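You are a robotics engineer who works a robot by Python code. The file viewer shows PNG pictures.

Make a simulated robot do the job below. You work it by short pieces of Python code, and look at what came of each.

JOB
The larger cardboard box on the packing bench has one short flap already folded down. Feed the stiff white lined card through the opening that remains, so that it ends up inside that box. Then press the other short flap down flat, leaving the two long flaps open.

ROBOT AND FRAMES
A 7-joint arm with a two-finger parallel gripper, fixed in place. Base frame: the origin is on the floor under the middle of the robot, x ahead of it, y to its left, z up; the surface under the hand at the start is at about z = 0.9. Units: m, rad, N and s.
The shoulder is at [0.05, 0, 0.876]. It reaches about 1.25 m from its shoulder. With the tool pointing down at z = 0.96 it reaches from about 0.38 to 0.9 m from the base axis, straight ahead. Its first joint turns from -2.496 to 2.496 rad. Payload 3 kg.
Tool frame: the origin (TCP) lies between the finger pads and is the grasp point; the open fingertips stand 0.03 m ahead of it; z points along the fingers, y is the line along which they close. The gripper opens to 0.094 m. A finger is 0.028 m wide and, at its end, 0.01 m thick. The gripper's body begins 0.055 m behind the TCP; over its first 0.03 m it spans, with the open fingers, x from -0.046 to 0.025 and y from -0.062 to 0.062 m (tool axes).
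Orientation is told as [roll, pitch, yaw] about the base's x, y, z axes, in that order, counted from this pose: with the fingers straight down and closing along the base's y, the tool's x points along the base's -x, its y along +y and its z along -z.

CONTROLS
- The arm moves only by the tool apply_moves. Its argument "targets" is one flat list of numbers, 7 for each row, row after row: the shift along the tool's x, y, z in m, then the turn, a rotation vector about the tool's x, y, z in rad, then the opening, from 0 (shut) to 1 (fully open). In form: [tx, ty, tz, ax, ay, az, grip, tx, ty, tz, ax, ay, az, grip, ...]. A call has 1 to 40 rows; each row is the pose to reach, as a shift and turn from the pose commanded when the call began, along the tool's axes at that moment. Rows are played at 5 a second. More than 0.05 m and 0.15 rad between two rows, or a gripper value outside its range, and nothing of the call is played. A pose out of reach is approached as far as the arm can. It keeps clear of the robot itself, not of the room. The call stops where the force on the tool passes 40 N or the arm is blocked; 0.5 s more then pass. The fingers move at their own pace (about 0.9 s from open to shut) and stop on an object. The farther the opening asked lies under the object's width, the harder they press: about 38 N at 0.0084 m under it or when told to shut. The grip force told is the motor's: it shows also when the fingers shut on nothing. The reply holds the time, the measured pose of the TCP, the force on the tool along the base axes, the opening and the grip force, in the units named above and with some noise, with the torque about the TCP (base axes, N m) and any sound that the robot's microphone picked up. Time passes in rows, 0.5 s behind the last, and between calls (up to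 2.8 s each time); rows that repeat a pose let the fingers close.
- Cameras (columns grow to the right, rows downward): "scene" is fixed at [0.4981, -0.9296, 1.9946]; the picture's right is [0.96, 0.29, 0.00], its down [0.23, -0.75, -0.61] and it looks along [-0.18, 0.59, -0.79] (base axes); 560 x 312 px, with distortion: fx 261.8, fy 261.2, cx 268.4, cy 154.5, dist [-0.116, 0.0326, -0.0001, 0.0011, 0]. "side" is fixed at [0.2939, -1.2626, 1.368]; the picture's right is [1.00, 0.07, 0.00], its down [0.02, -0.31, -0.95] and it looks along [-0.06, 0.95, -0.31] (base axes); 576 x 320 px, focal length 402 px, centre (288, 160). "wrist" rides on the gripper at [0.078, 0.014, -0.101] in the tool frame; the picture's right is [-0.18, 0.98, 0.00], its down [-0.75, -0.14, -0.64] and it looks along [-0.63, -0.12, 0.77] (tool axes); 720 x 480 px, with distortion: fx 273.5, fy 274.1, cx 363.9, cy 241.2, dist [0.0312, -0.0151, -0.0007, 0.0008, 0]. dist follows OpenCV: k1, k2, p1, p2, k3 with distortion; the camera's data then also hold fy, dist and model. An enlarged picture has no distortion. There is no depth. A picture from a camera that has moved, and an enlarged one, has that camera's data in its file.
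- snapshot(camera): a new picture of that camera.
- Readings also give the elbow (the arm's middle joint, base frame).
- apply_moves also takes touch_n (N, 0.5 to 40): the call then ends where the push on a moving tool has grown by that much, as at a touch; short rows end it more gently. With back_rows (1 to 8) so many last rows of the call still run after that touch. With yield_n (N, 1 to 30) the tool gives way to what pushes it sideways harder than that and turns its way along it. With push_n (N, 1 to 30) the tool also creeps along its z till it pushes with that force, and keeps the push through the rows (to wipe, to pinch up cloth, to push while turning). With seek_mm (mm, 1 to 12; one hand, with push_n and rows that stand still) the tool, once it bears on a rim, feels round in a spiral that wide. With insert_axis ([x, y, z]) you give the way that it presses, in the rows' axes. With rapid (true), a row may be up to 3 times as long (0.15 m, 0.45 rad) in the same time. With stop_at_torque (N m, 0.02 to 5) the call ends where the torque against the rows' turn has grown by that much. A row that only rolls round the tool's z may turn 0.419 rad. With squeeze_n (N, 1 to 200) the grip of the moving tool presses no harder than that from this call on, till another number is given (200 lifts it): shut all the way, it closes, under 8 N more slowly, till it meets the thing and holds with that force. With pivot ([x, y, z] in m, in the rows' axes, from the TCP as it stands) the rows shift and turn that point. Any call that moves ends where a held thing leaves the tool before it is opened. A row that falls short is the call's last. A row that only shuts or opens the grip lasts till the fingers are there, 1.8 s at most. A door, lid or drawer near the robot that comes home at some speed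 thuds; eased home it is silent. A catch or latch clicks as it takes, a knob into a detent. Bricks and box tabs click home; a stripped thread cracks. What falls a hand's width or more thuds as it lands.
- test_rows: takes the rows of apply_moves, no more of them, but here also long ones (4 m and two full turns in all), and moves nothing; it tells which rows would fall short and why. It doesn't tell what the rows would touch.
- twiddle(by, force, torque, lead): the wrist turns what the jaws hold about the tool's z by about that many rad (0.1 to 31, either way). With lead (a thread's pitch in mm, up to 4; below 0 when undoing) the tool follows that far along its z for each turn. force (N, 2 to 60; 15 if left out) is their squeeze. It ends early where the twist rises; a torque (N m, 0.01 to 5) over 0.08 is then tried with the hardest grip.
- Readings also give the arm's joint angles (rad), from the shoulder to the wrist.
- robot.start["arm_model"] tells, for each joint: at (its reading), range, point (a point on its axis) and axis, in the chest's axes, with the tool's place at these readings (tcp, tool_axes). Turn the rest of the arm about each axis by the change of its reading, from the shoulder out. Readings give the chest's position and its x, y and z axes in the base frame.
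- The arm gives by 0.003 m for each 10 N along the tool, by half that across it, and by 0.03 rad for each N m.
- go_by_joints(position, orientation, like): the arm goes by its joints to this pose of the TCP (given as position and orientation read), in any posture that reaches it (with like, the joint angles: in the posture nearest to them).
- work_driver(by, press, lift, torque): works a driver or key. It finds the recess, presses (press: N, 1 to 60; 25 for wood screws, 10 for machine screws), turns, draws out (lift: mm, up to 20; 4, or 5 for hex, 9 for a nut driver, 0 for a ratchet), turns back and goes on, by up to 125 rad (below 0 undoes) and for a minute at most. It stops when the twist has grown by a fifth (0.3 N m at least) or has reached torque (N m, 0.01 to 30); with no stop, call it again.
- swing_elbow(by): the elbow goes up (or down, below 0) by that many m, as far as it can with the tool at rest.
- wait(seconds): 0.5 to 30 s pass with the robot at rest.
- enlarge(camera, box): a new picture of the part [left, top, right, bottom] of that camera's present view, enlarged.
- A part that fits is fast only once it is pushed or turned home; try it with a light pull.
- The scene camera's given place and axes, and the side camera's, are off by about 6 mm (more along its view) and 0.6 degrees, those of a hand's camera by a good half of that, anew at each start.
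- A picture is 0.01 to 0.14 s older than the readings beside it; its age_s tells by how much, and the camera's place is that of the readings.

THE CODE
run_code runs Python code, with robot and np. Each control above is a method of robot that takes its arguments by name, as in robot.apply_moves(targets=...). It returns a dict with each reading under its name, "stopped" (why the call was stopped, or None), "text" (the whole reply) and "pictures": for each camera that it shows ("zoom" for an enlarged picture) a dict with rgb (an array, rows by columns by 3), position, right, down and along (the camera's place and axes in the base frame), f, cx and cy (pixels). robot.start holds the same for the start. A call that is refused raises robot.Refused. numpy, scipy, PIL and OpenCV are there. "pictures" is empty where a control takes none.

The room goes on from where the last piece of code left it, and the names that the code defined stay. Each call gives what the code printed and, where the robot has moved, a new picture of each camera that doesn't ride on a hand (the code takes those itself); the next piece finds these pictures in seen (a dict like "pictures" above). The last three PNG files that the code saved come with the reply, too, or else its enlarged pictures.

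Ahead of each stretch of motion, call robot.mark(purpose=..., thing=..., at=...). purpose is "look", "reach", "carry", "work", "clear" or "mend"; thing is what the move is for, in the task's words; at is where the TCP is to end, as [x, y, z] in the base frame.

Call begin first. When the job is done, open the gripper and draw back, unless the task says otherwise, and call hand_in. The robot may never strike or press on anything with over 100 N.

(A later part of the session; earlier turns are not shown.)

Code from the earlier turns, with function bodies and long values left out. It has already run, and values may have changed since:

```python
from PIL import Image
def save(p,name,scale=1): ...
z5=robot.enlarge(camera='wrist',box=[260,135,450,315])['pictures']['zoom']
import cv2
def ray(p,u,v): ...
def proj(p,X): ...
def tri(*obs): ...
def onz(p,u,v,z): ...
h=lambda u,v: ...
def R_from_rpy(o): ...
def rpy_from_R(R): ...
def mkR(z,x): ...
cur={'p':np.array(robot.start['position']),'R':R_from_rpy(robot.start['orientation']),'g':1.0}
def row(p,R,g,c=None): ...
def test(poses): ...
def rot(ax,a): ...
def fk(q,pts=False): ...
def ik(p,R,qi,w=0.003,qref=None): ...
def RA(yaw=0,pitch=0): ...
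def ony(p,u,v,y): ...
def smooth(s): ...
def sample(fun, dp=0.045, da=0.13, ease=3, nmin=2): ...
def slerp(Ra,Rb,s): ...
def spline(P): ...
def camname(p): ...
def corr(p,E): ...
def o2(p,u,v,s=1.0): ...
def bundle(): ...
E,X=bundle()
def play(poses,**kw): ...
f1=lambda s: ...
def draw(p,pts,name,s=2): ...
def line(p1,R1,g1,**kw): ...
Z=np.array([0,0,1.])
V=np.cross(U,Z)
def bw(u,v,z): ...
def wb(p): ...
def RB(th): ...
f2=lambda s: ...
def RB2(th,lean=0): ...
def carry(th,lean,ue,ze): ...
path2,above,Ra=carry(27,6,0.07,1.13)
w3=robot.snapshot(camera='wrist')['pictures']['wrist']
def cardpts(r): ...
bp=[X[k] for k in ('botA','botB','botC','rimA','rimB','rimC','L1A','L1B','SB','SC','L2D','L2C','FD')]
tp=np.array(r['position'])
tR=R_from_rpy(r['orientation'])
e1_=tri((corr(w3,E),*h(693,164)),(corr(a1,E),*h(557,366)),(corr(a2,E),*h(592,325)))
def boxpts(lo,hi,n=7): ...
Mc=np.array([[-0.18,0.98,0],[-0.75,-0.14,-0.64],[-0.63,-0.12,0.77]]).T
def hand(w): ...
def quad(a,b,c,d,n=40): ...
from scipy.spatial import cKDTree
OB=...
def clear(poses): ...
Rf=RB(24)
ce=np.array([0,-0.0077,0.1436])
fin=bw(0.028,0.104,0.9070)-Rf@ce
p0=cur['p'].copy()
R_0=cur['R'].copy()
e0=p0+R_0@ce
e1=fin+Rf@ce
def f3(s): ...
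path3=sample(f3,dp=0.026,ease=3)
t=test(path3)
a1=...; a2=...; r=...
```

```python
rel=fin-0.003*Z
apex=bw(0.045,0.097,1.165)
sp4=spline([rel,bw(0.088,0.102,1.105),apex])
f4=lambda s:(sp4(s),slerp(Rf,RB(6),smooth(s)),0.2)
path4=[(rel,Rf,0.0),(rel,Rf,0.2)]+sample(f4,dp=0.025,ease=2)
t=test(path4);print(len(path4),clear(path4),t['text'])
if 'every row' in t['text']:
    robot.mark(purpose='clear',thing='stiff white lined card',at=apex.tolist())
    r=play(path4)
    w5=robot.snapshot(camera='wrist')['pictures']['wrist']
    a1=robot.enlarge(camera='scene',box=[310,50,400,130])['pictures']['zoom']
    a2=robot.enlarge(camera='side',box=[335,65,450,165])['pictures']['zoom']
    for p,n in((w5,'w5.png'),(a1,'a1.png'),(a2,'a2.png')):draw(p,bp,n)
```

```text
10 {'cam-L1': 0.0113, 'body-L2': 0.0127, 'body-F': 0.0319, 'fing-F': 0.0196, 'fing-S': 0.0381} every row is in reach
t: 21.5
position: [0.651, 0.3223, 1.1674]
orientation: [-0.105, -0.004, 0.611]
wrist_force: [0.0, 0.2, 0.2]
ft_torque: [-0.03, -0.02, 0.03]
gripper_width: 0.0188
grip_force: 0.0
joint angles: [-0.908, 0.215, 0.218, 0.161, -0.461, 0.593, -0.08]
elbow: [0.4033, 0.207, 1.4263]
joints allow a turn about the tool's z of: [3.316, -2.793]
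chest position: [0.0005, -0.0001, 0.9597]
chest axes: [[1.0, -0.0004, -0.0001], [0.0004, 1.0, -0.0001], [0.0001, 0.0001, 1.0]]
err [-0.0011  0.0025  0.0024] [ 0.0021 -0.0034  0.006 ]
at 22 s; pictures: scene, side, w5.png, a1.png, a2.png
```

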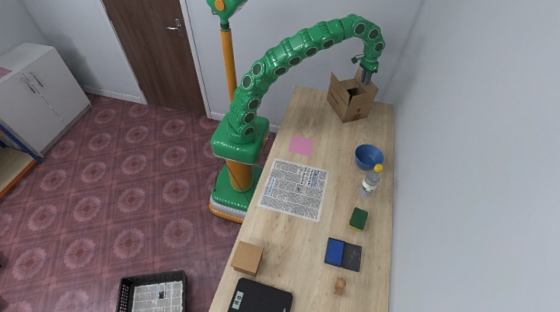

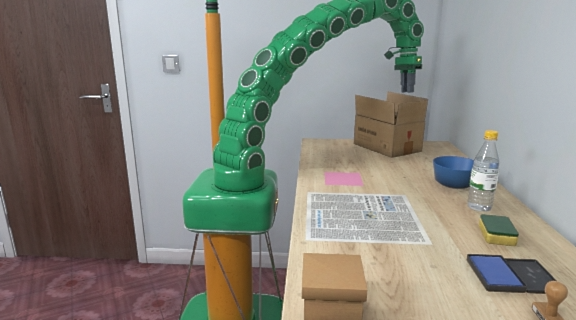

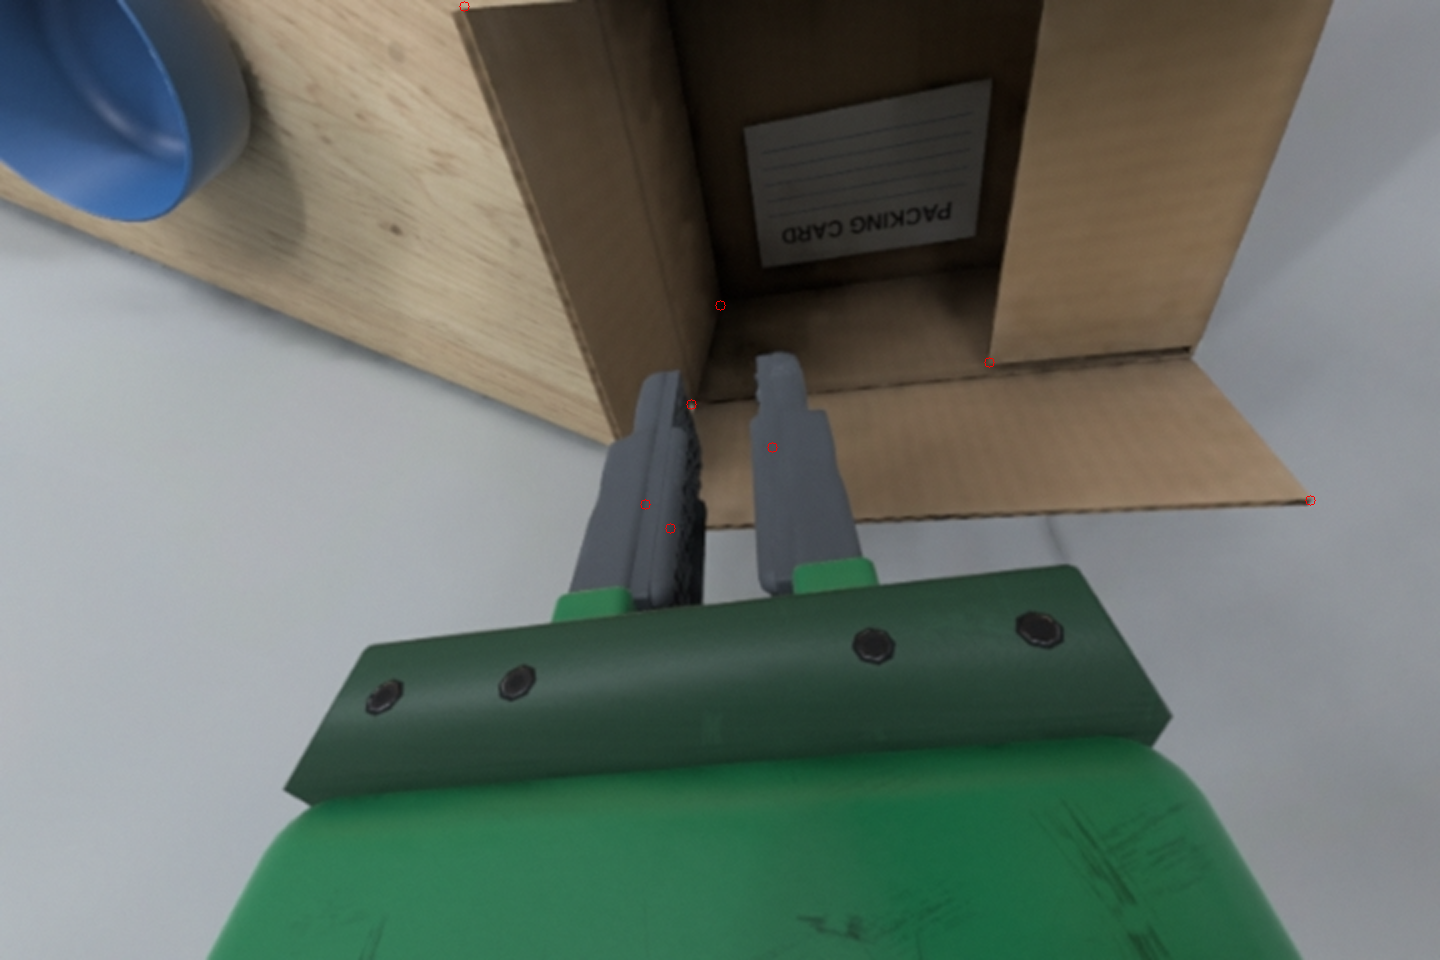

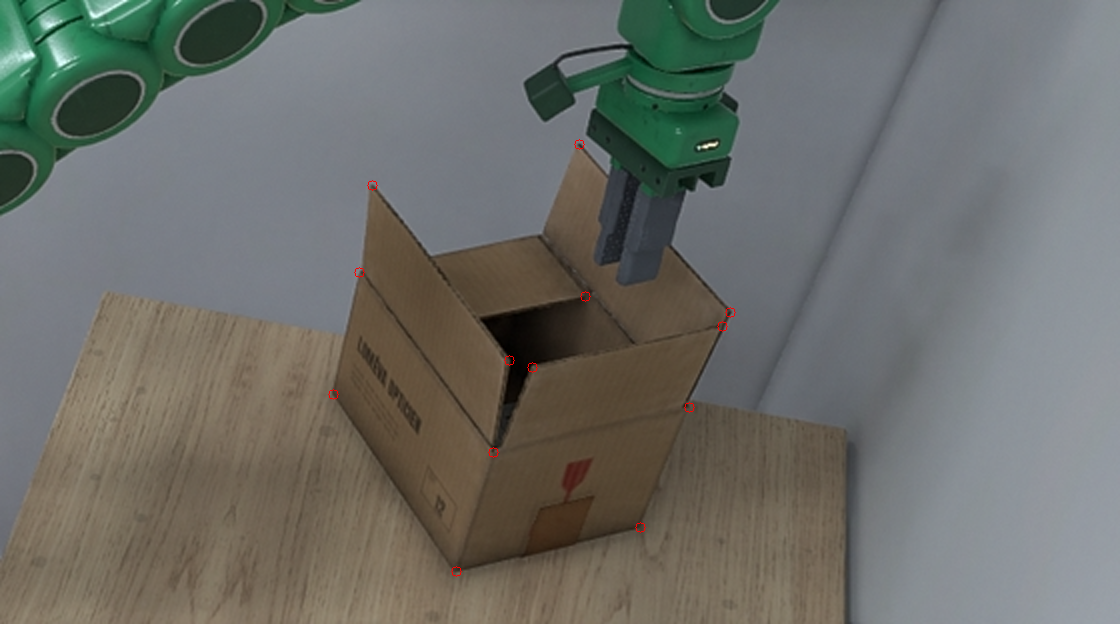

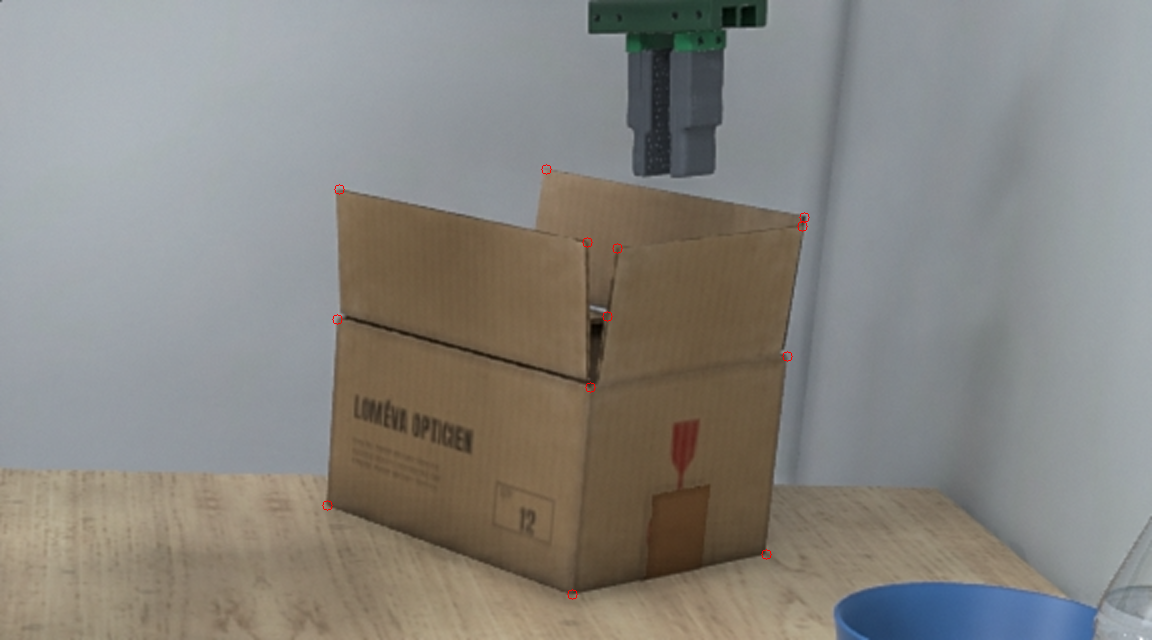

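```python
Rv=RB(0);vv=0.095
def arc(phi,rr=0.066):
    a=np.radians(phi)
    return bw(0.0015+rr*np.sin(a)-0.0015*np.cos(a)-0.009,vv,1.027+rr*np.cos(a)+0.0015*np.sin(a)+0.03)
st=bw(-0.023,vv,1.124)
sp5=spline([cur['p'],bw(0.0,vv,1.162),bw(-0.026,vv,1.147),st]);R_0=cur['R'].copy()
path5=sample(lambda s:(sp5(s),slerp(R_0,Rv,smooth(s/.7)),0.2*(1-smooth(s/.35))),dp=0.018,ease=1)
path6=sample(lambda s:(spline([st,arc(-4),arc(10),arc(25),arc(40)])(s),Rv,0.0),dp=0.008,ease=1)
t=test(path5+path6+[(arc(a),Rv,0) for a in(60,75,90,110)]);print(len(path5),len(path6),clear(path5),t['text'])
if 'every row' in t['text']:
    robot.mark(purpose='reach',thing='other short flap',at=st.tolist())
    r=play(path5)
    robot.mark(purpose='work',thing='other short flap',at=arc(90).tolist())
    r=play(path6)
    w6=robot.snapshot(camera='wrist')['pictures']['wrist']
    a1=robot.enlarge(camera='scene',box=[310,50,400,130])['pictures']['zoom']
    a2=robot.enlarge(camera='side',box=[335,65,450,165])['pictures']['zoom']
    for p,n in((w6,'w6.png'),(a1,'a1.png'),(a2,'a2.png')):draw(p,bp,n)
```

```text
7 9 {'fing-S': 0.008} every row is in reach
t: 23.3
position: [0.6909, 0.2617, 1.1241]
orientation: [-0.001, -0.002, 0.604]
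wrist_force: [-0.7, -0.5, 0.2]
ft_torque: [-0.01, 0.03, 0.01]
gripper_width: 0.0001
grip_force: 29.0
joint angles: [-0.848, 0.223, 0.283, 0.162, -0.438, 0.572, -0.202]
elbow: [0.4436, 0.1536, 1.4003]
joints allow a turn about the tool's z of: [3.491, -2.793]
chest position: [0.0005, -0.0001, 0.9597]
chest axes: [[1.0, -0.0004, -0.0001], [0.0004, 1.0, -0.0001], [0.0001, 0.0001, 1.0]]
err [ 0.0018 -0.001   0.0001] [ 0.0003 -0.0022 -0.001 ]
t: 25.4
position: [0.6564, 0.3095, 1.1097]
orientation: [-0.001, -0.002, 0.604]
wrist_force: [0.0, 0.8, 0.5]
ft_torque: [0.02, -0.03, -0.01]
gripper_width: 0.0001
grip_force: 29.4
joint angles: [-0.874, 0.211, 0.262, 0.201, -0.415, 0.545, -0.086]
elbow: [0.425, 0.1781, 1.402]
joints allow a turn about the tool's z of: [3.316, -2.793]
chest position: [0.0005, -0.0001, 0.9597]
chest axes: [[1.0, -0.0004, -0.0001], [0.0004, 1.0, -0.0001], [0.0001, 0.0001, 1.0]]
err [-0.0004  0.0001  0.0012] [ 0.0003 -0.0022 -0.001 ]
at 25 s; pictures: scene, side, w6.png, a1.png, a2.png
```

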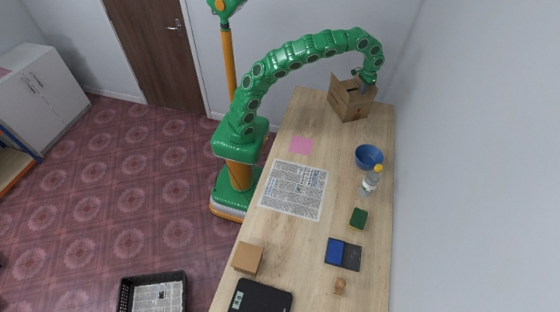

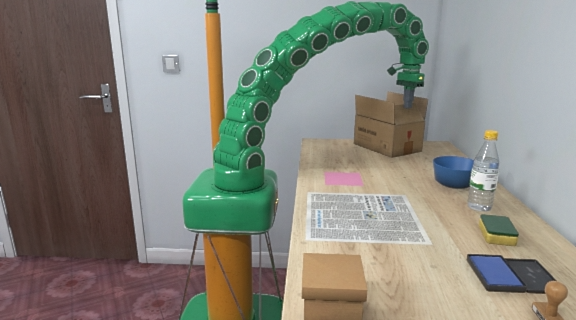

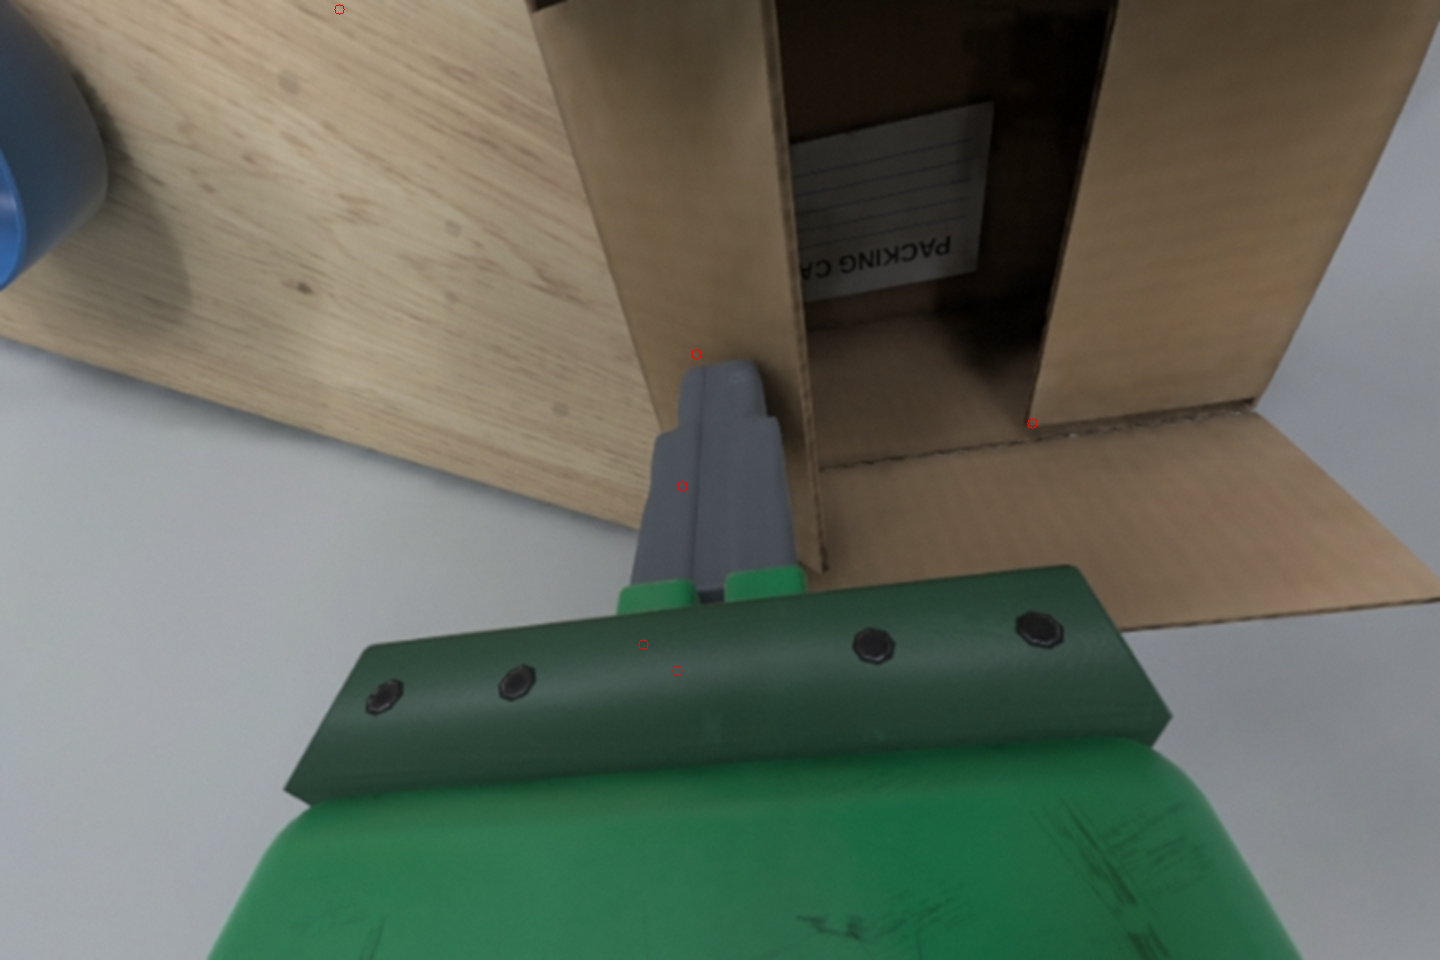

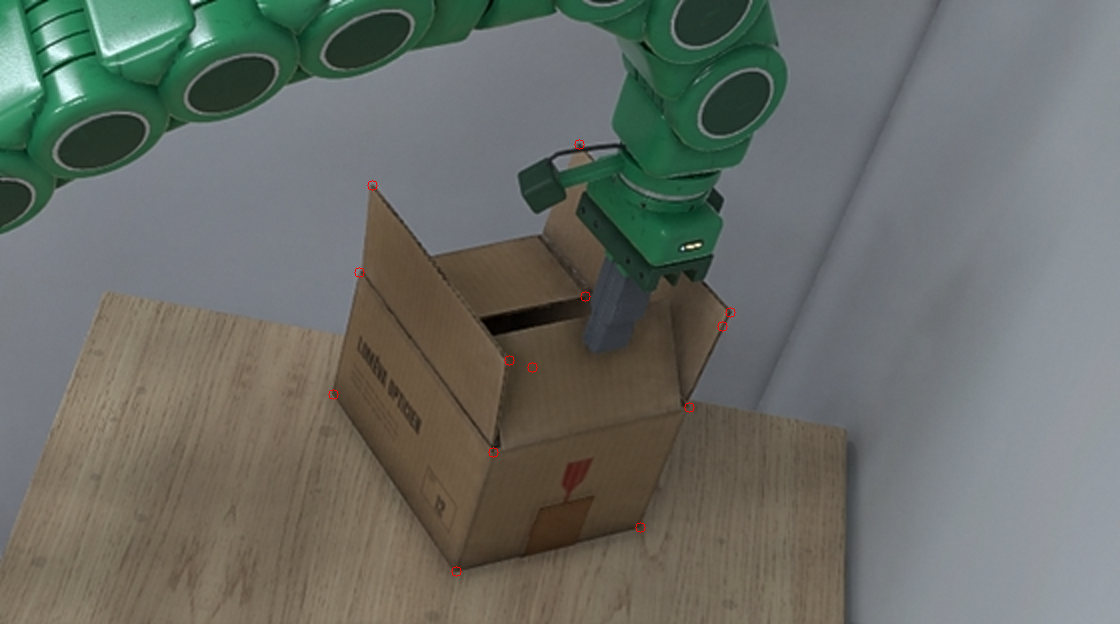

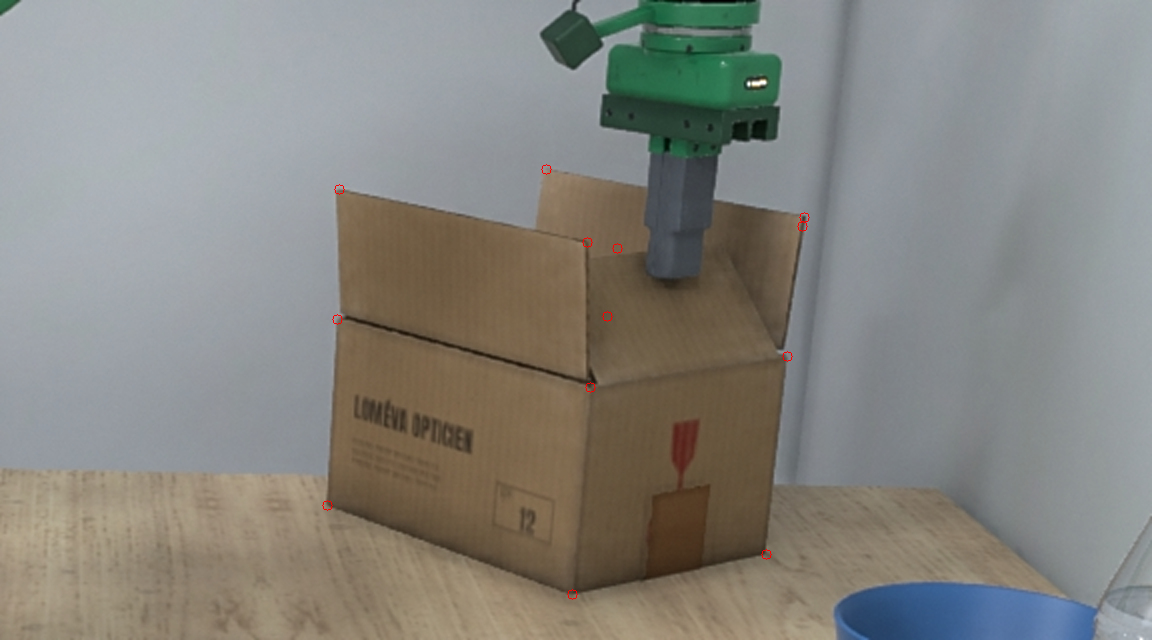

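```python
path7=sample(lambda s:(arc(40+53*s),Rv,0.0),dp=0.007,ease=1)
print(len(path7),clear(path7))
robot.mark(purpose='work',thing='other short flap',at=arc(93).tolist())
r=play(path7,touch_n=6)
print(wb(r['position']))
w7=robot.snapshot(camera='wrist')['pictures']['wrist']
a1=robot.enlarge(camera='scene',box=[320,64,385,126])['pictures']['zoom']
a2=robot.enlarge(camera='side',box=[335,65,450,165])['pictures']['zoom']
fp=[bw(0.083,v,1.0275) for v in (0.007,0.04,0.07,0.159)]
for p,n in((w7,'w7.png'),(a1,'a1.png'),(a2,'a2.png')):draw(p,bp+fp,n)
```

```text
10 {'cam-L1': 0.0345, 'body-L2': 0.0257, 'body-S': 0.0076, 'fing-S': 0.0229}
t: 28.7
position: [0.6422, 0.3324, 1.0597]
orientation: [0.0, -0.002, 0.604]
wrist_force: [-0.1, 0.6, 1.7]
ft_torque: [-0.02, 0.01, -0.05]
gripper_width: 0.0001
grip_force: 29.0
joint angles: [-0.934, 0.208, 0.3, 0.234, -0.475, 0.499, -0.014]
elbow: [0.4269, 0.1851, 1.3787]
joints allow a turn about the tool's z of: [2.967, -2.967]
chest position: [0.0005, -0.0001, 0.9597]
chest axes: [[1.0, -0.0004, -0.0001], [0.0004, 1.0, -0.0001], [0.0001, 0.0001, 1.0]]
heard: thud
stopped in row 10: the force on the tool changed by as much as was asked; the commanded pose now lies on the row's line, as far along as the tool got
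err [0. 0. 0.] [0. 0. 0.]
[0.061  0.096  1.0597]
Traceback (most recent call last):
  File "code22", line 11, in <module>
    for p,n in((w7,'w7.png'),(a1,'a1.png'),(a2,'a2.png')):draw(p,bp+fp,n)
                                                          ~~~~^^^^^^^^^^^
  File "code13", line 6, in draw
    cv2.circle(im,(int(round((u+.5)*s-.5)),int(round((v+.5)*s-.5))),5,(255,0,0),1)
    ~~~~~~~~~~^^^^^^^^^^^^^^^^^^^^^^^^^^^^^^^^^^^^^^^^^^^^^^^^^^^^^^^^^^^^^^^^^^^^
cv2.error: OpenCV(4.12.0) :-1: error: (-5:Bad argument) in function 'circle'
> Overload resolution failed:
>  - Can't parse 'center'. Sequence item with index 0 has a wrong type
>  - Can't parse 'center'. Sequence item with index 0 has a wrong type
at 29 s; pictures: scene, side, 076_zoom.png, 077_zoom.png
```

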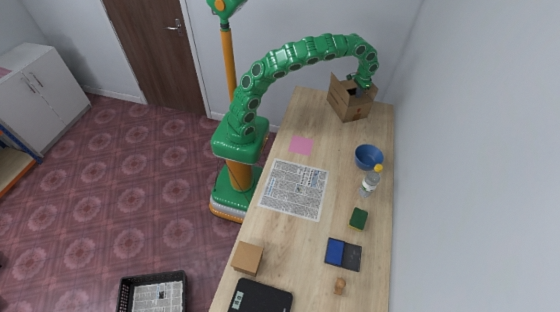

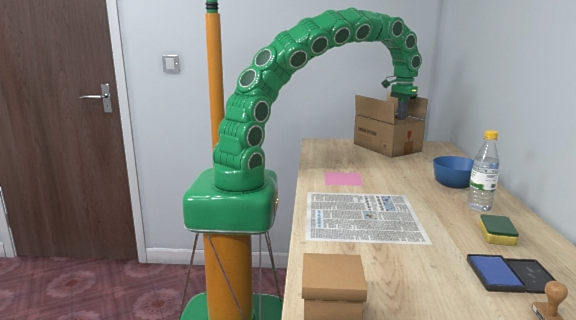

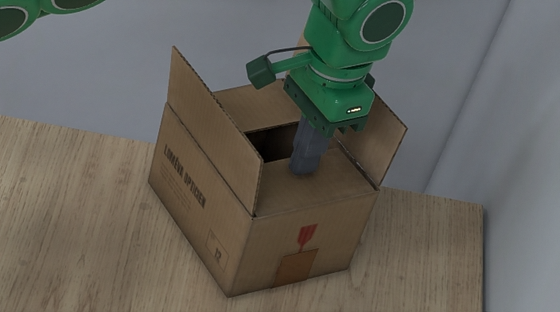

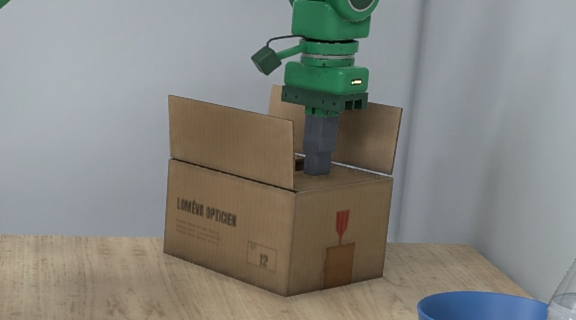

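```python
def draw(p,pts,name,s=2):
    im=cv2.resize(np.asarray(p['rgb']).astype(np.uint8),None,fx=s,fy=s,interpolation=cv2.INTER_CUBIC)
    for u,v in proj(corr(p,E),np.array(pts)):
        if abs(u)<3000 and abs(v)<3000: cv2.circle(im,(int(round((u+.5)*s-.5)),int(round((v+.5)*s-.5))),5,(255,0,0),1)
    Image.fromarray(im).save(name)
for p,n in((w7,'w7.png'),(a1,'a1.png'),(a2,'a2.png')):draw(p,bp+fp,n)
```

```text
at 29 s; pictures: w7.png, a1.png, a2.png
```

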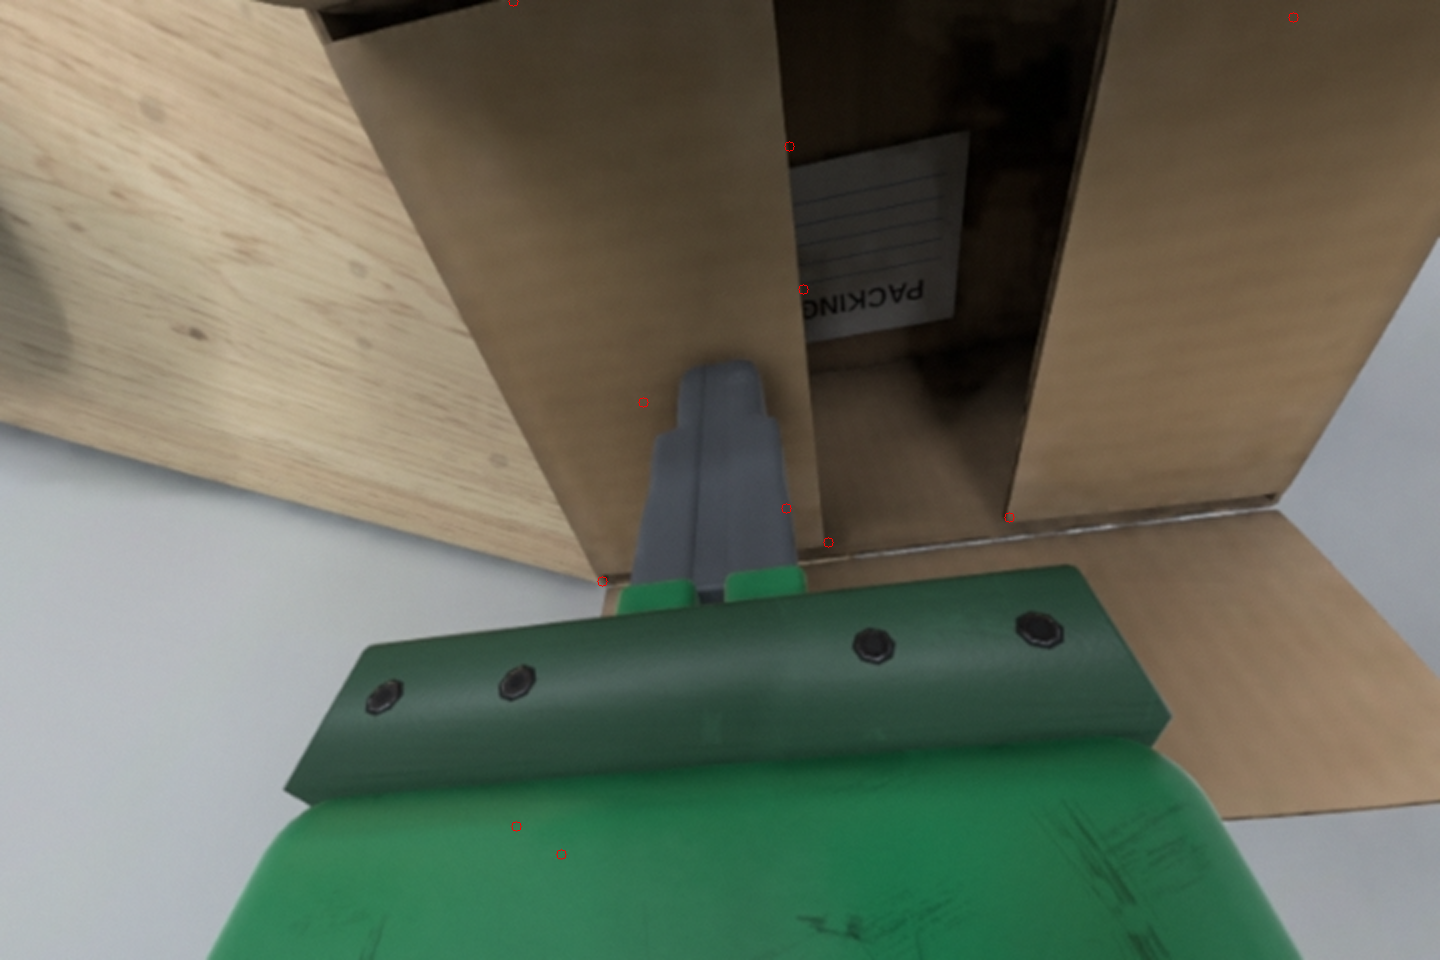

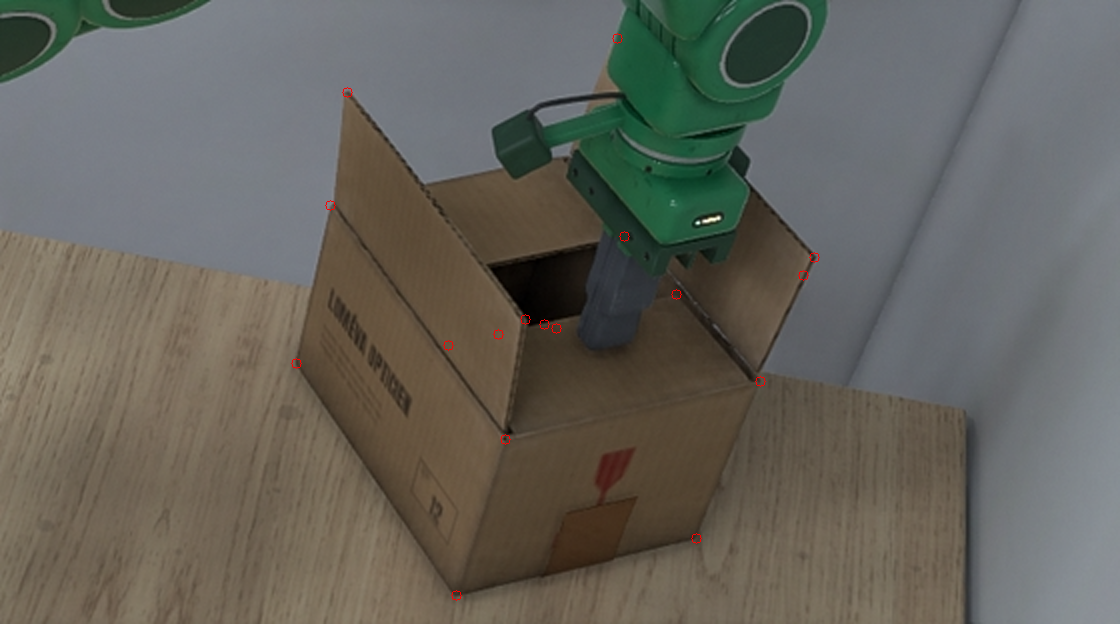

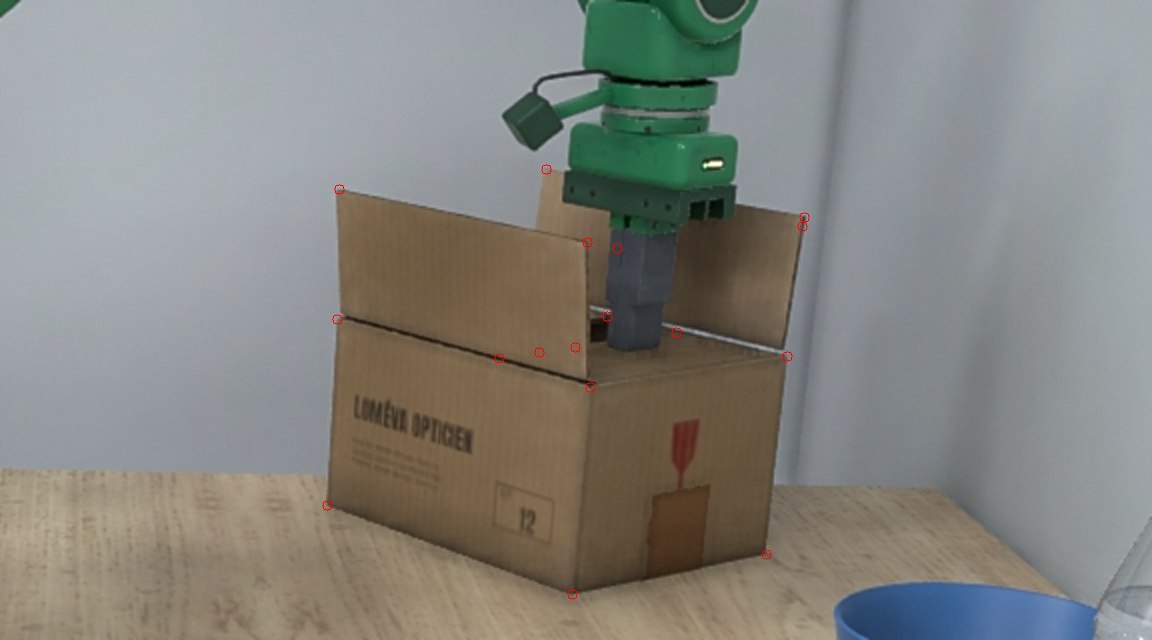

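```python
end=bw(0.05,0.04,1.22)
robot.mark(purpose='clear',thing='other short flap',at=end.tolist())
r=play(line(cur['p']+0.05*Z-0.005*V,Rv,0.0,dp=0.02,ease=1))
w8=robot.snapshot(camera='wrist')['pictures']['wrist']
a1=robot.enlarge(camera='scene',box=[320,64,385,126])['pictures']['zoom']
a2=robot.enlarge(camera='side',box=[335,65,450,165])['pictures']['zoom']
for p,n in((w8,'w8.png'),(a1,'a1.png'),(a2,'a2.png')):draw(p,fp,n)
```

```text
t: 30.0
position: [0.6377, 0.3273, 1.1084]
orientation: [0.0, -0.002, 0.604]
wrist_force: [0.8, 0.0, 0.3]
ft_torque: [0.01, 0.02, 0.0]
gripper_width: 0.0001
grip_force: 28.7
joint angles: [-0.934, 0.199, 0.281, 0.209, -0.454, 0.539, -0.035]
elbow: [0.4153, 0.1815, 1.4064]
joints allow a turn about the tool's z of: [2.967, -2.967]
chest position: [0.0005, -0.0001, 0.9597]
chest axes: [[1.0, -0.0004, -0.0001], [0.0004, 1.0, -0.0001], [0.0001, 0.0001, 1.0]]
err [-0.0004 -0.0023 -0.0013] [ 0.0011 -0.0016 -0.001 ]
at 30 s; pictures: scene, side, w8.png, a1.png, a2.png
```

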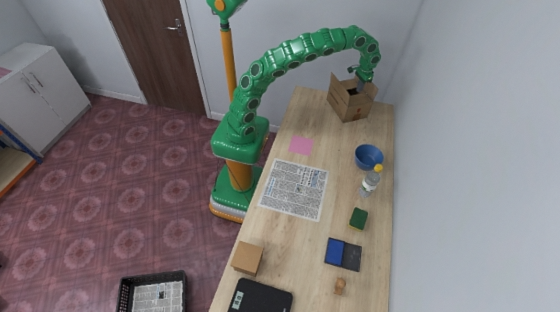

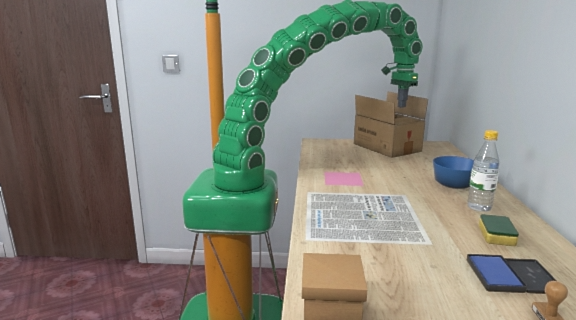

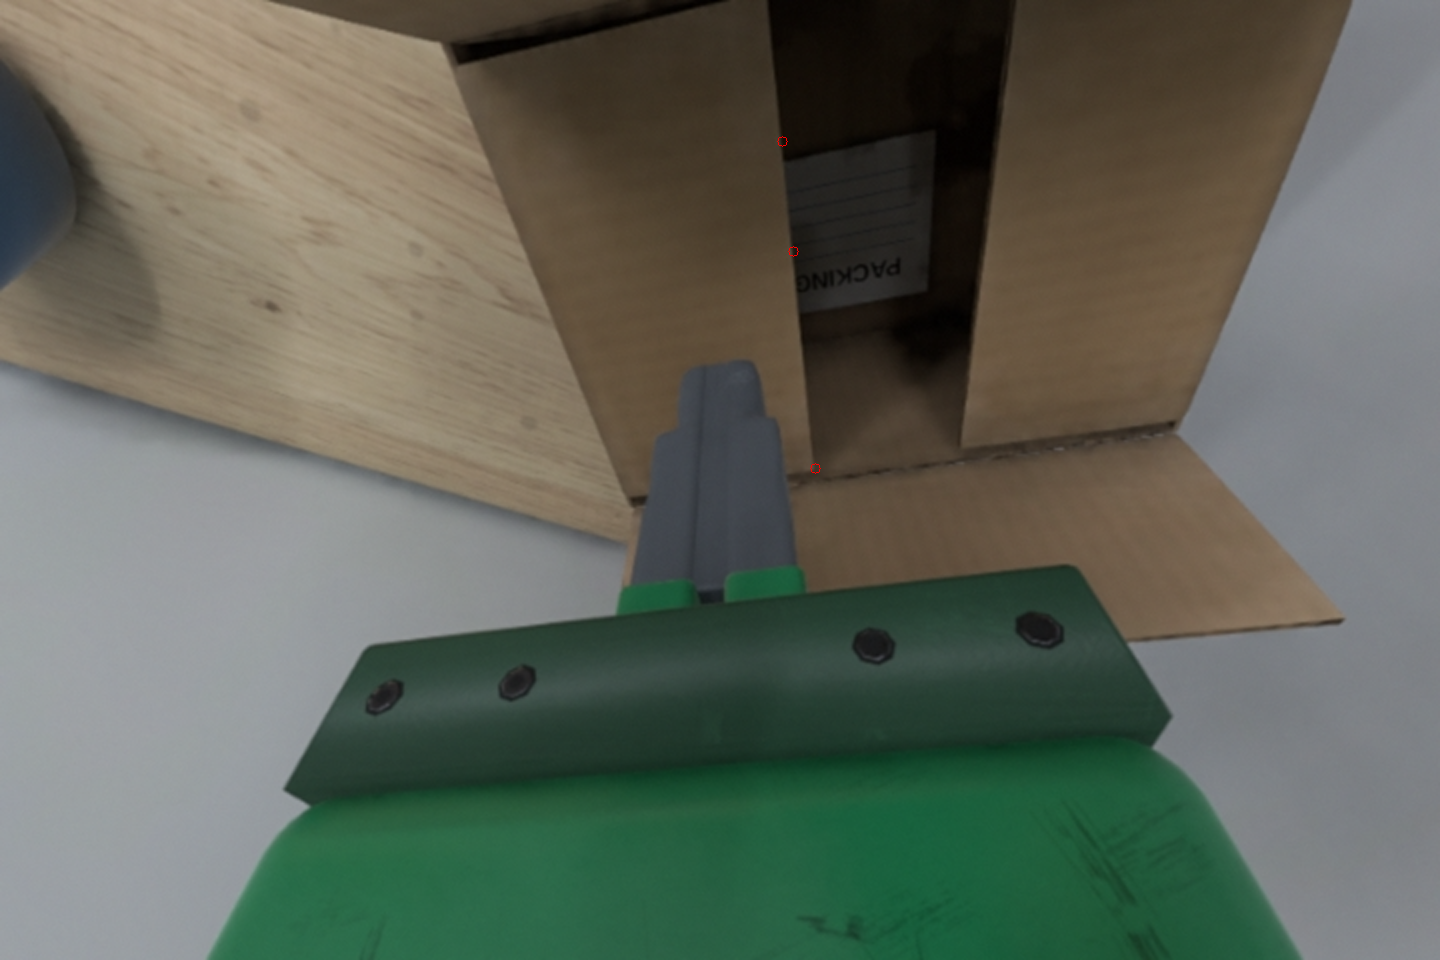

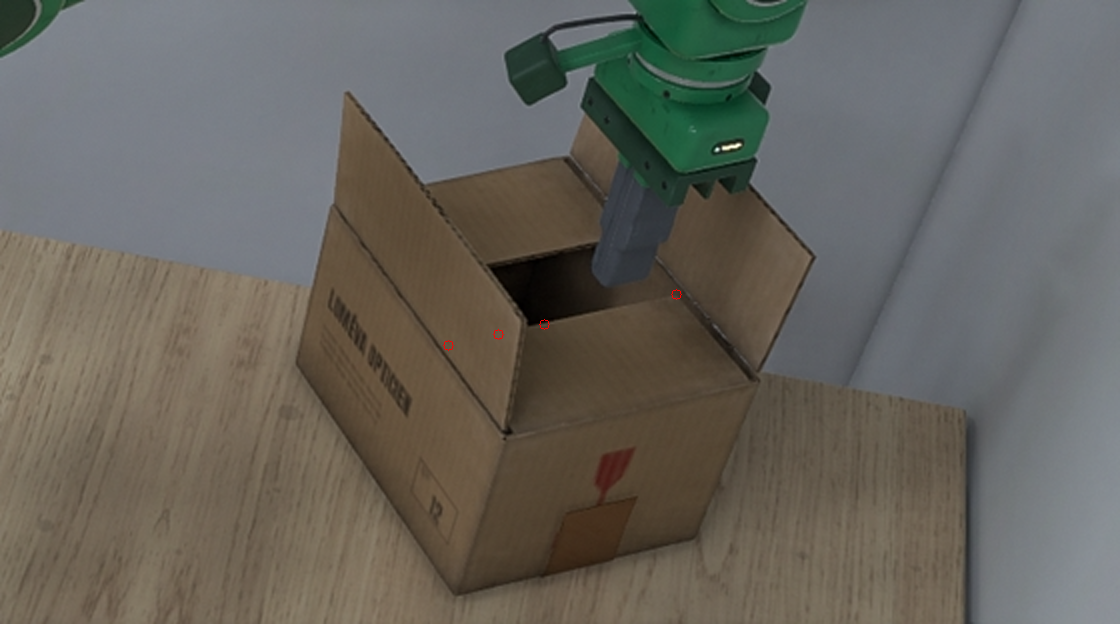

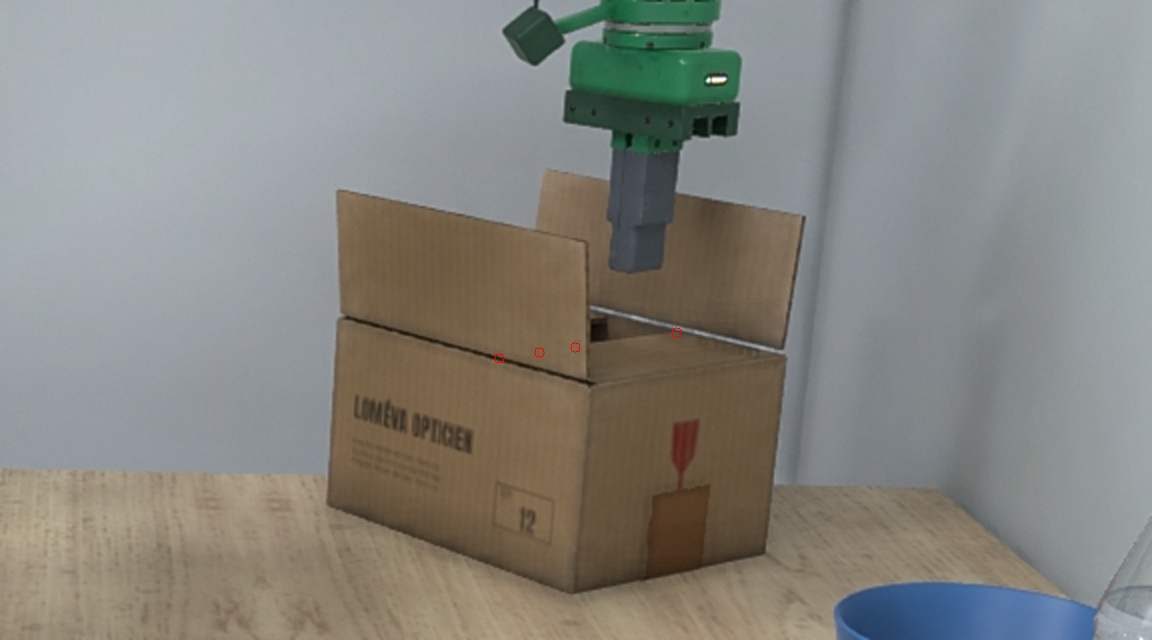

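```python
end=bw(0.05,-0.02,1.23)
sp8=spline([cur['p'],bw(0.057,0.062,1.18),end])
path8=sample(lambda s:(sp8(s),Rv,float(smooth(s/0.9))),dp=0.03,ease=2)
t=test(path8);print(len(path8),clear(path8),t['text'])
if 'every row' in t['text']:
    robot.mark(purpose='clear',thing='larger cardboard box',at=end.tolist())
    r=play(path8)
    w9=robot.snapshot(camera='wrist')['pictures']['wrist']
    a1=robot.enlarge(camera='scene',box=[320,64,385,126])['pictures']['zoom']
    a2=robot.enlarge(camera='side',box=[345,88,440,160])['pictures']['zoom']
    for p,n in((w9,'w9.png'),(a1,'a1.png'),(a2,'a2.png')):draw(p,fp[-1:],n)
```

```text
8 {} every row is in reach
t: 31.9
position: [0.5561, 0.255, 1.2295]
orientation: [0.004, -0.001, 0.602]
wrist_force: [0.2, 0.8, -0.1]
ft_torque: [-0.04, 0.0, 0.01]
gripper_width: 0.0936
grip_force: 0.1
joint angles: [-0.869, 0.099, 0.239, 0.25, -0.463, 0.593, 0.01]
elbow: [0.332, 0.0958, 1.4913]
joints allow a turn about the tool's z of: [3.142, -2.967]
chest position: [0.0005, -0.0002, 0.9597]
chest axes: [[1.0, -0.0004, -0.0001], [0.0004, 1.0, -0.0001], [0.0001, 0.0001, 1.0]]
err [ 0.0031 -0.0024 -0.0005] [ 0.0039  0.0014 -0.003 ]
at 32 s; pictures: scene, side, w9.png, a1.png, a2.png
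```

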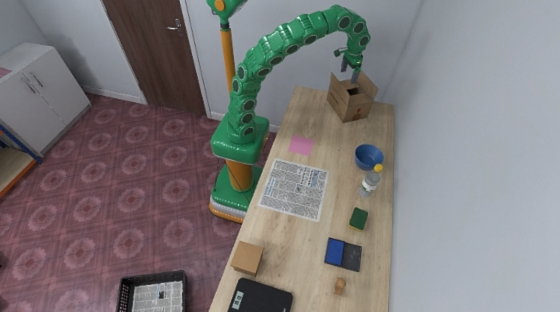

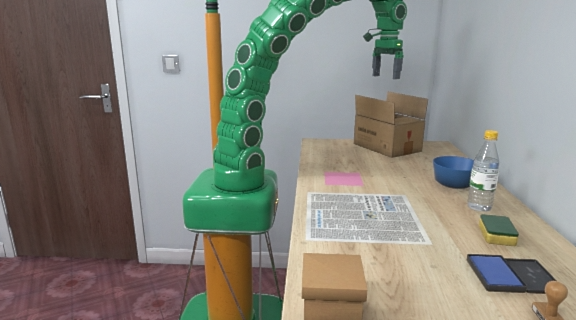

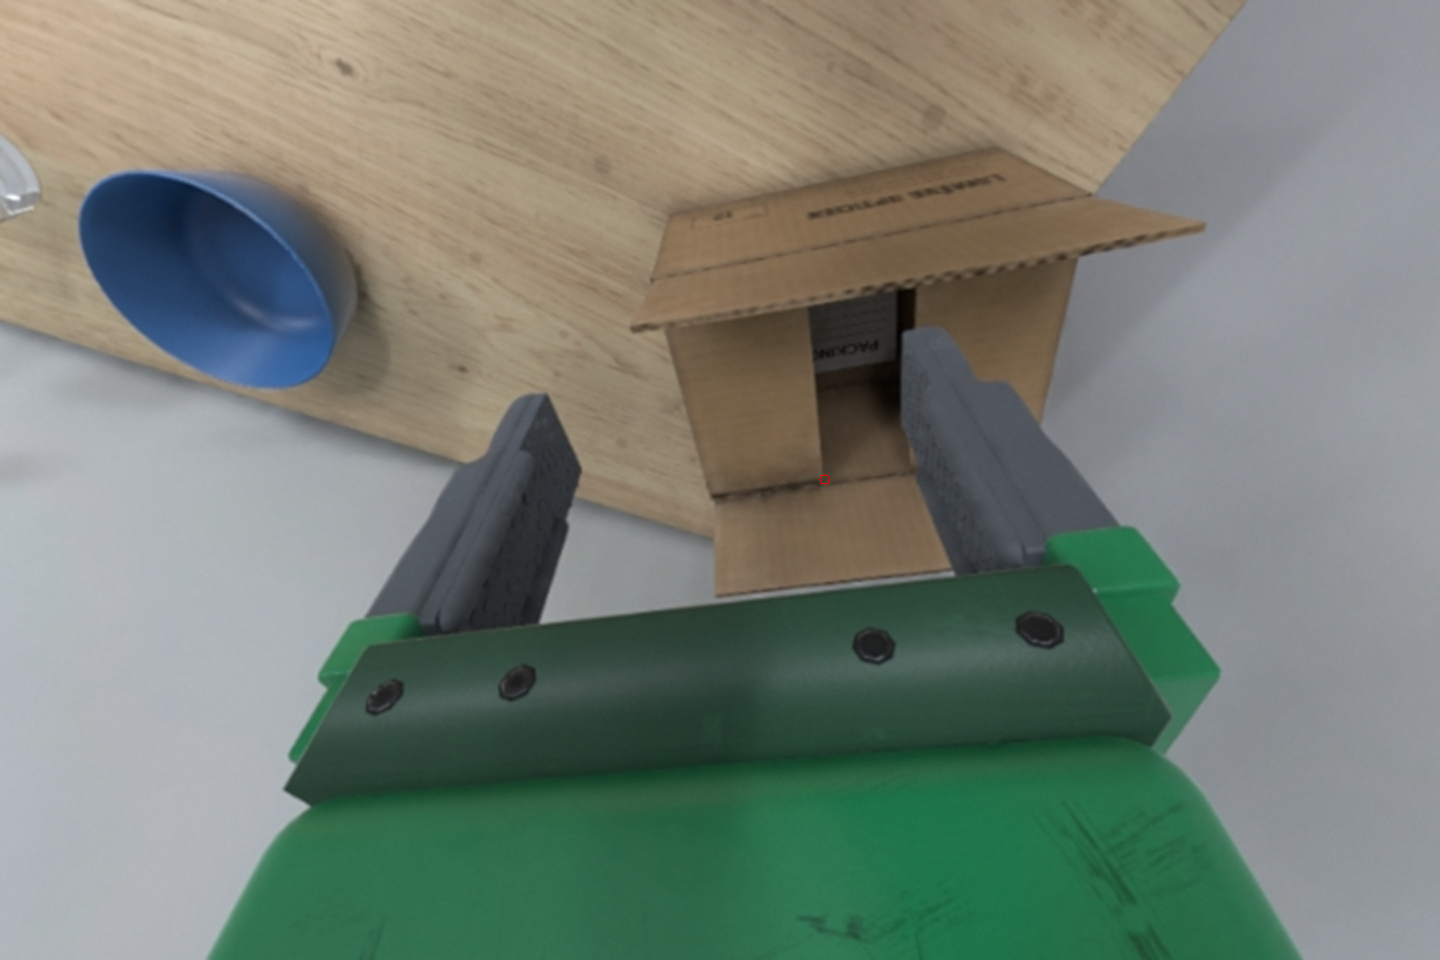

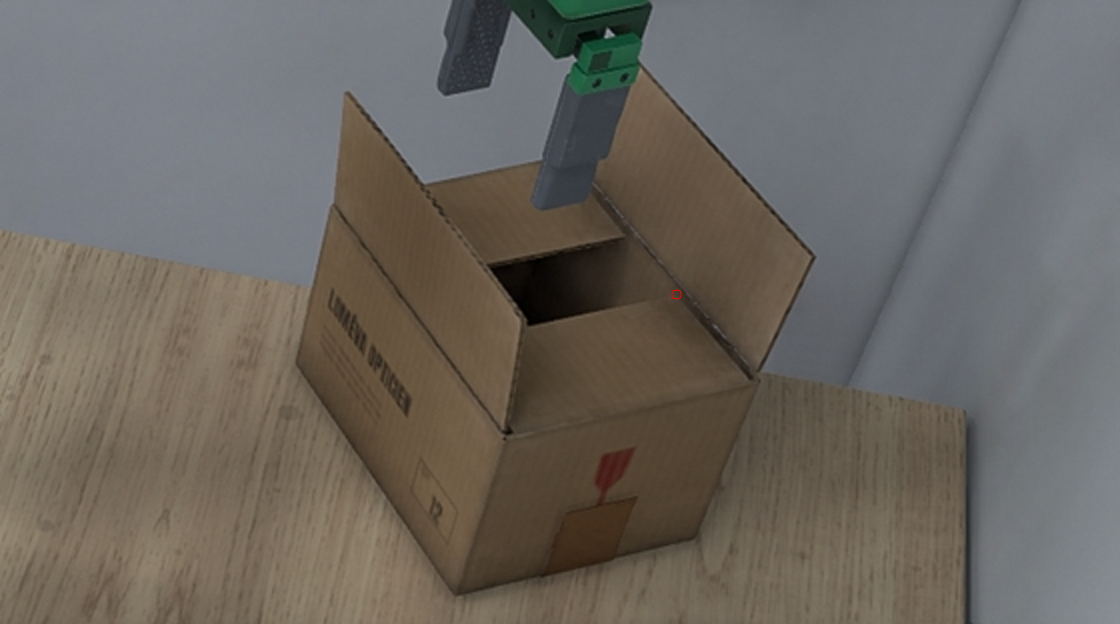

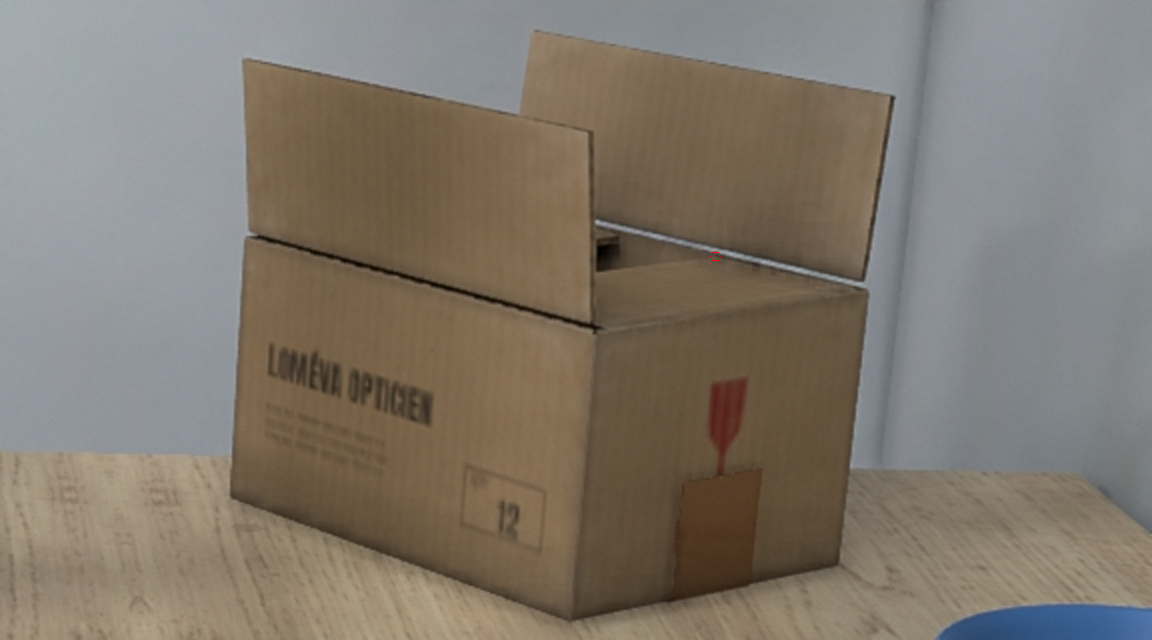

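Request:
hand_in()

```text
Handed in.
```

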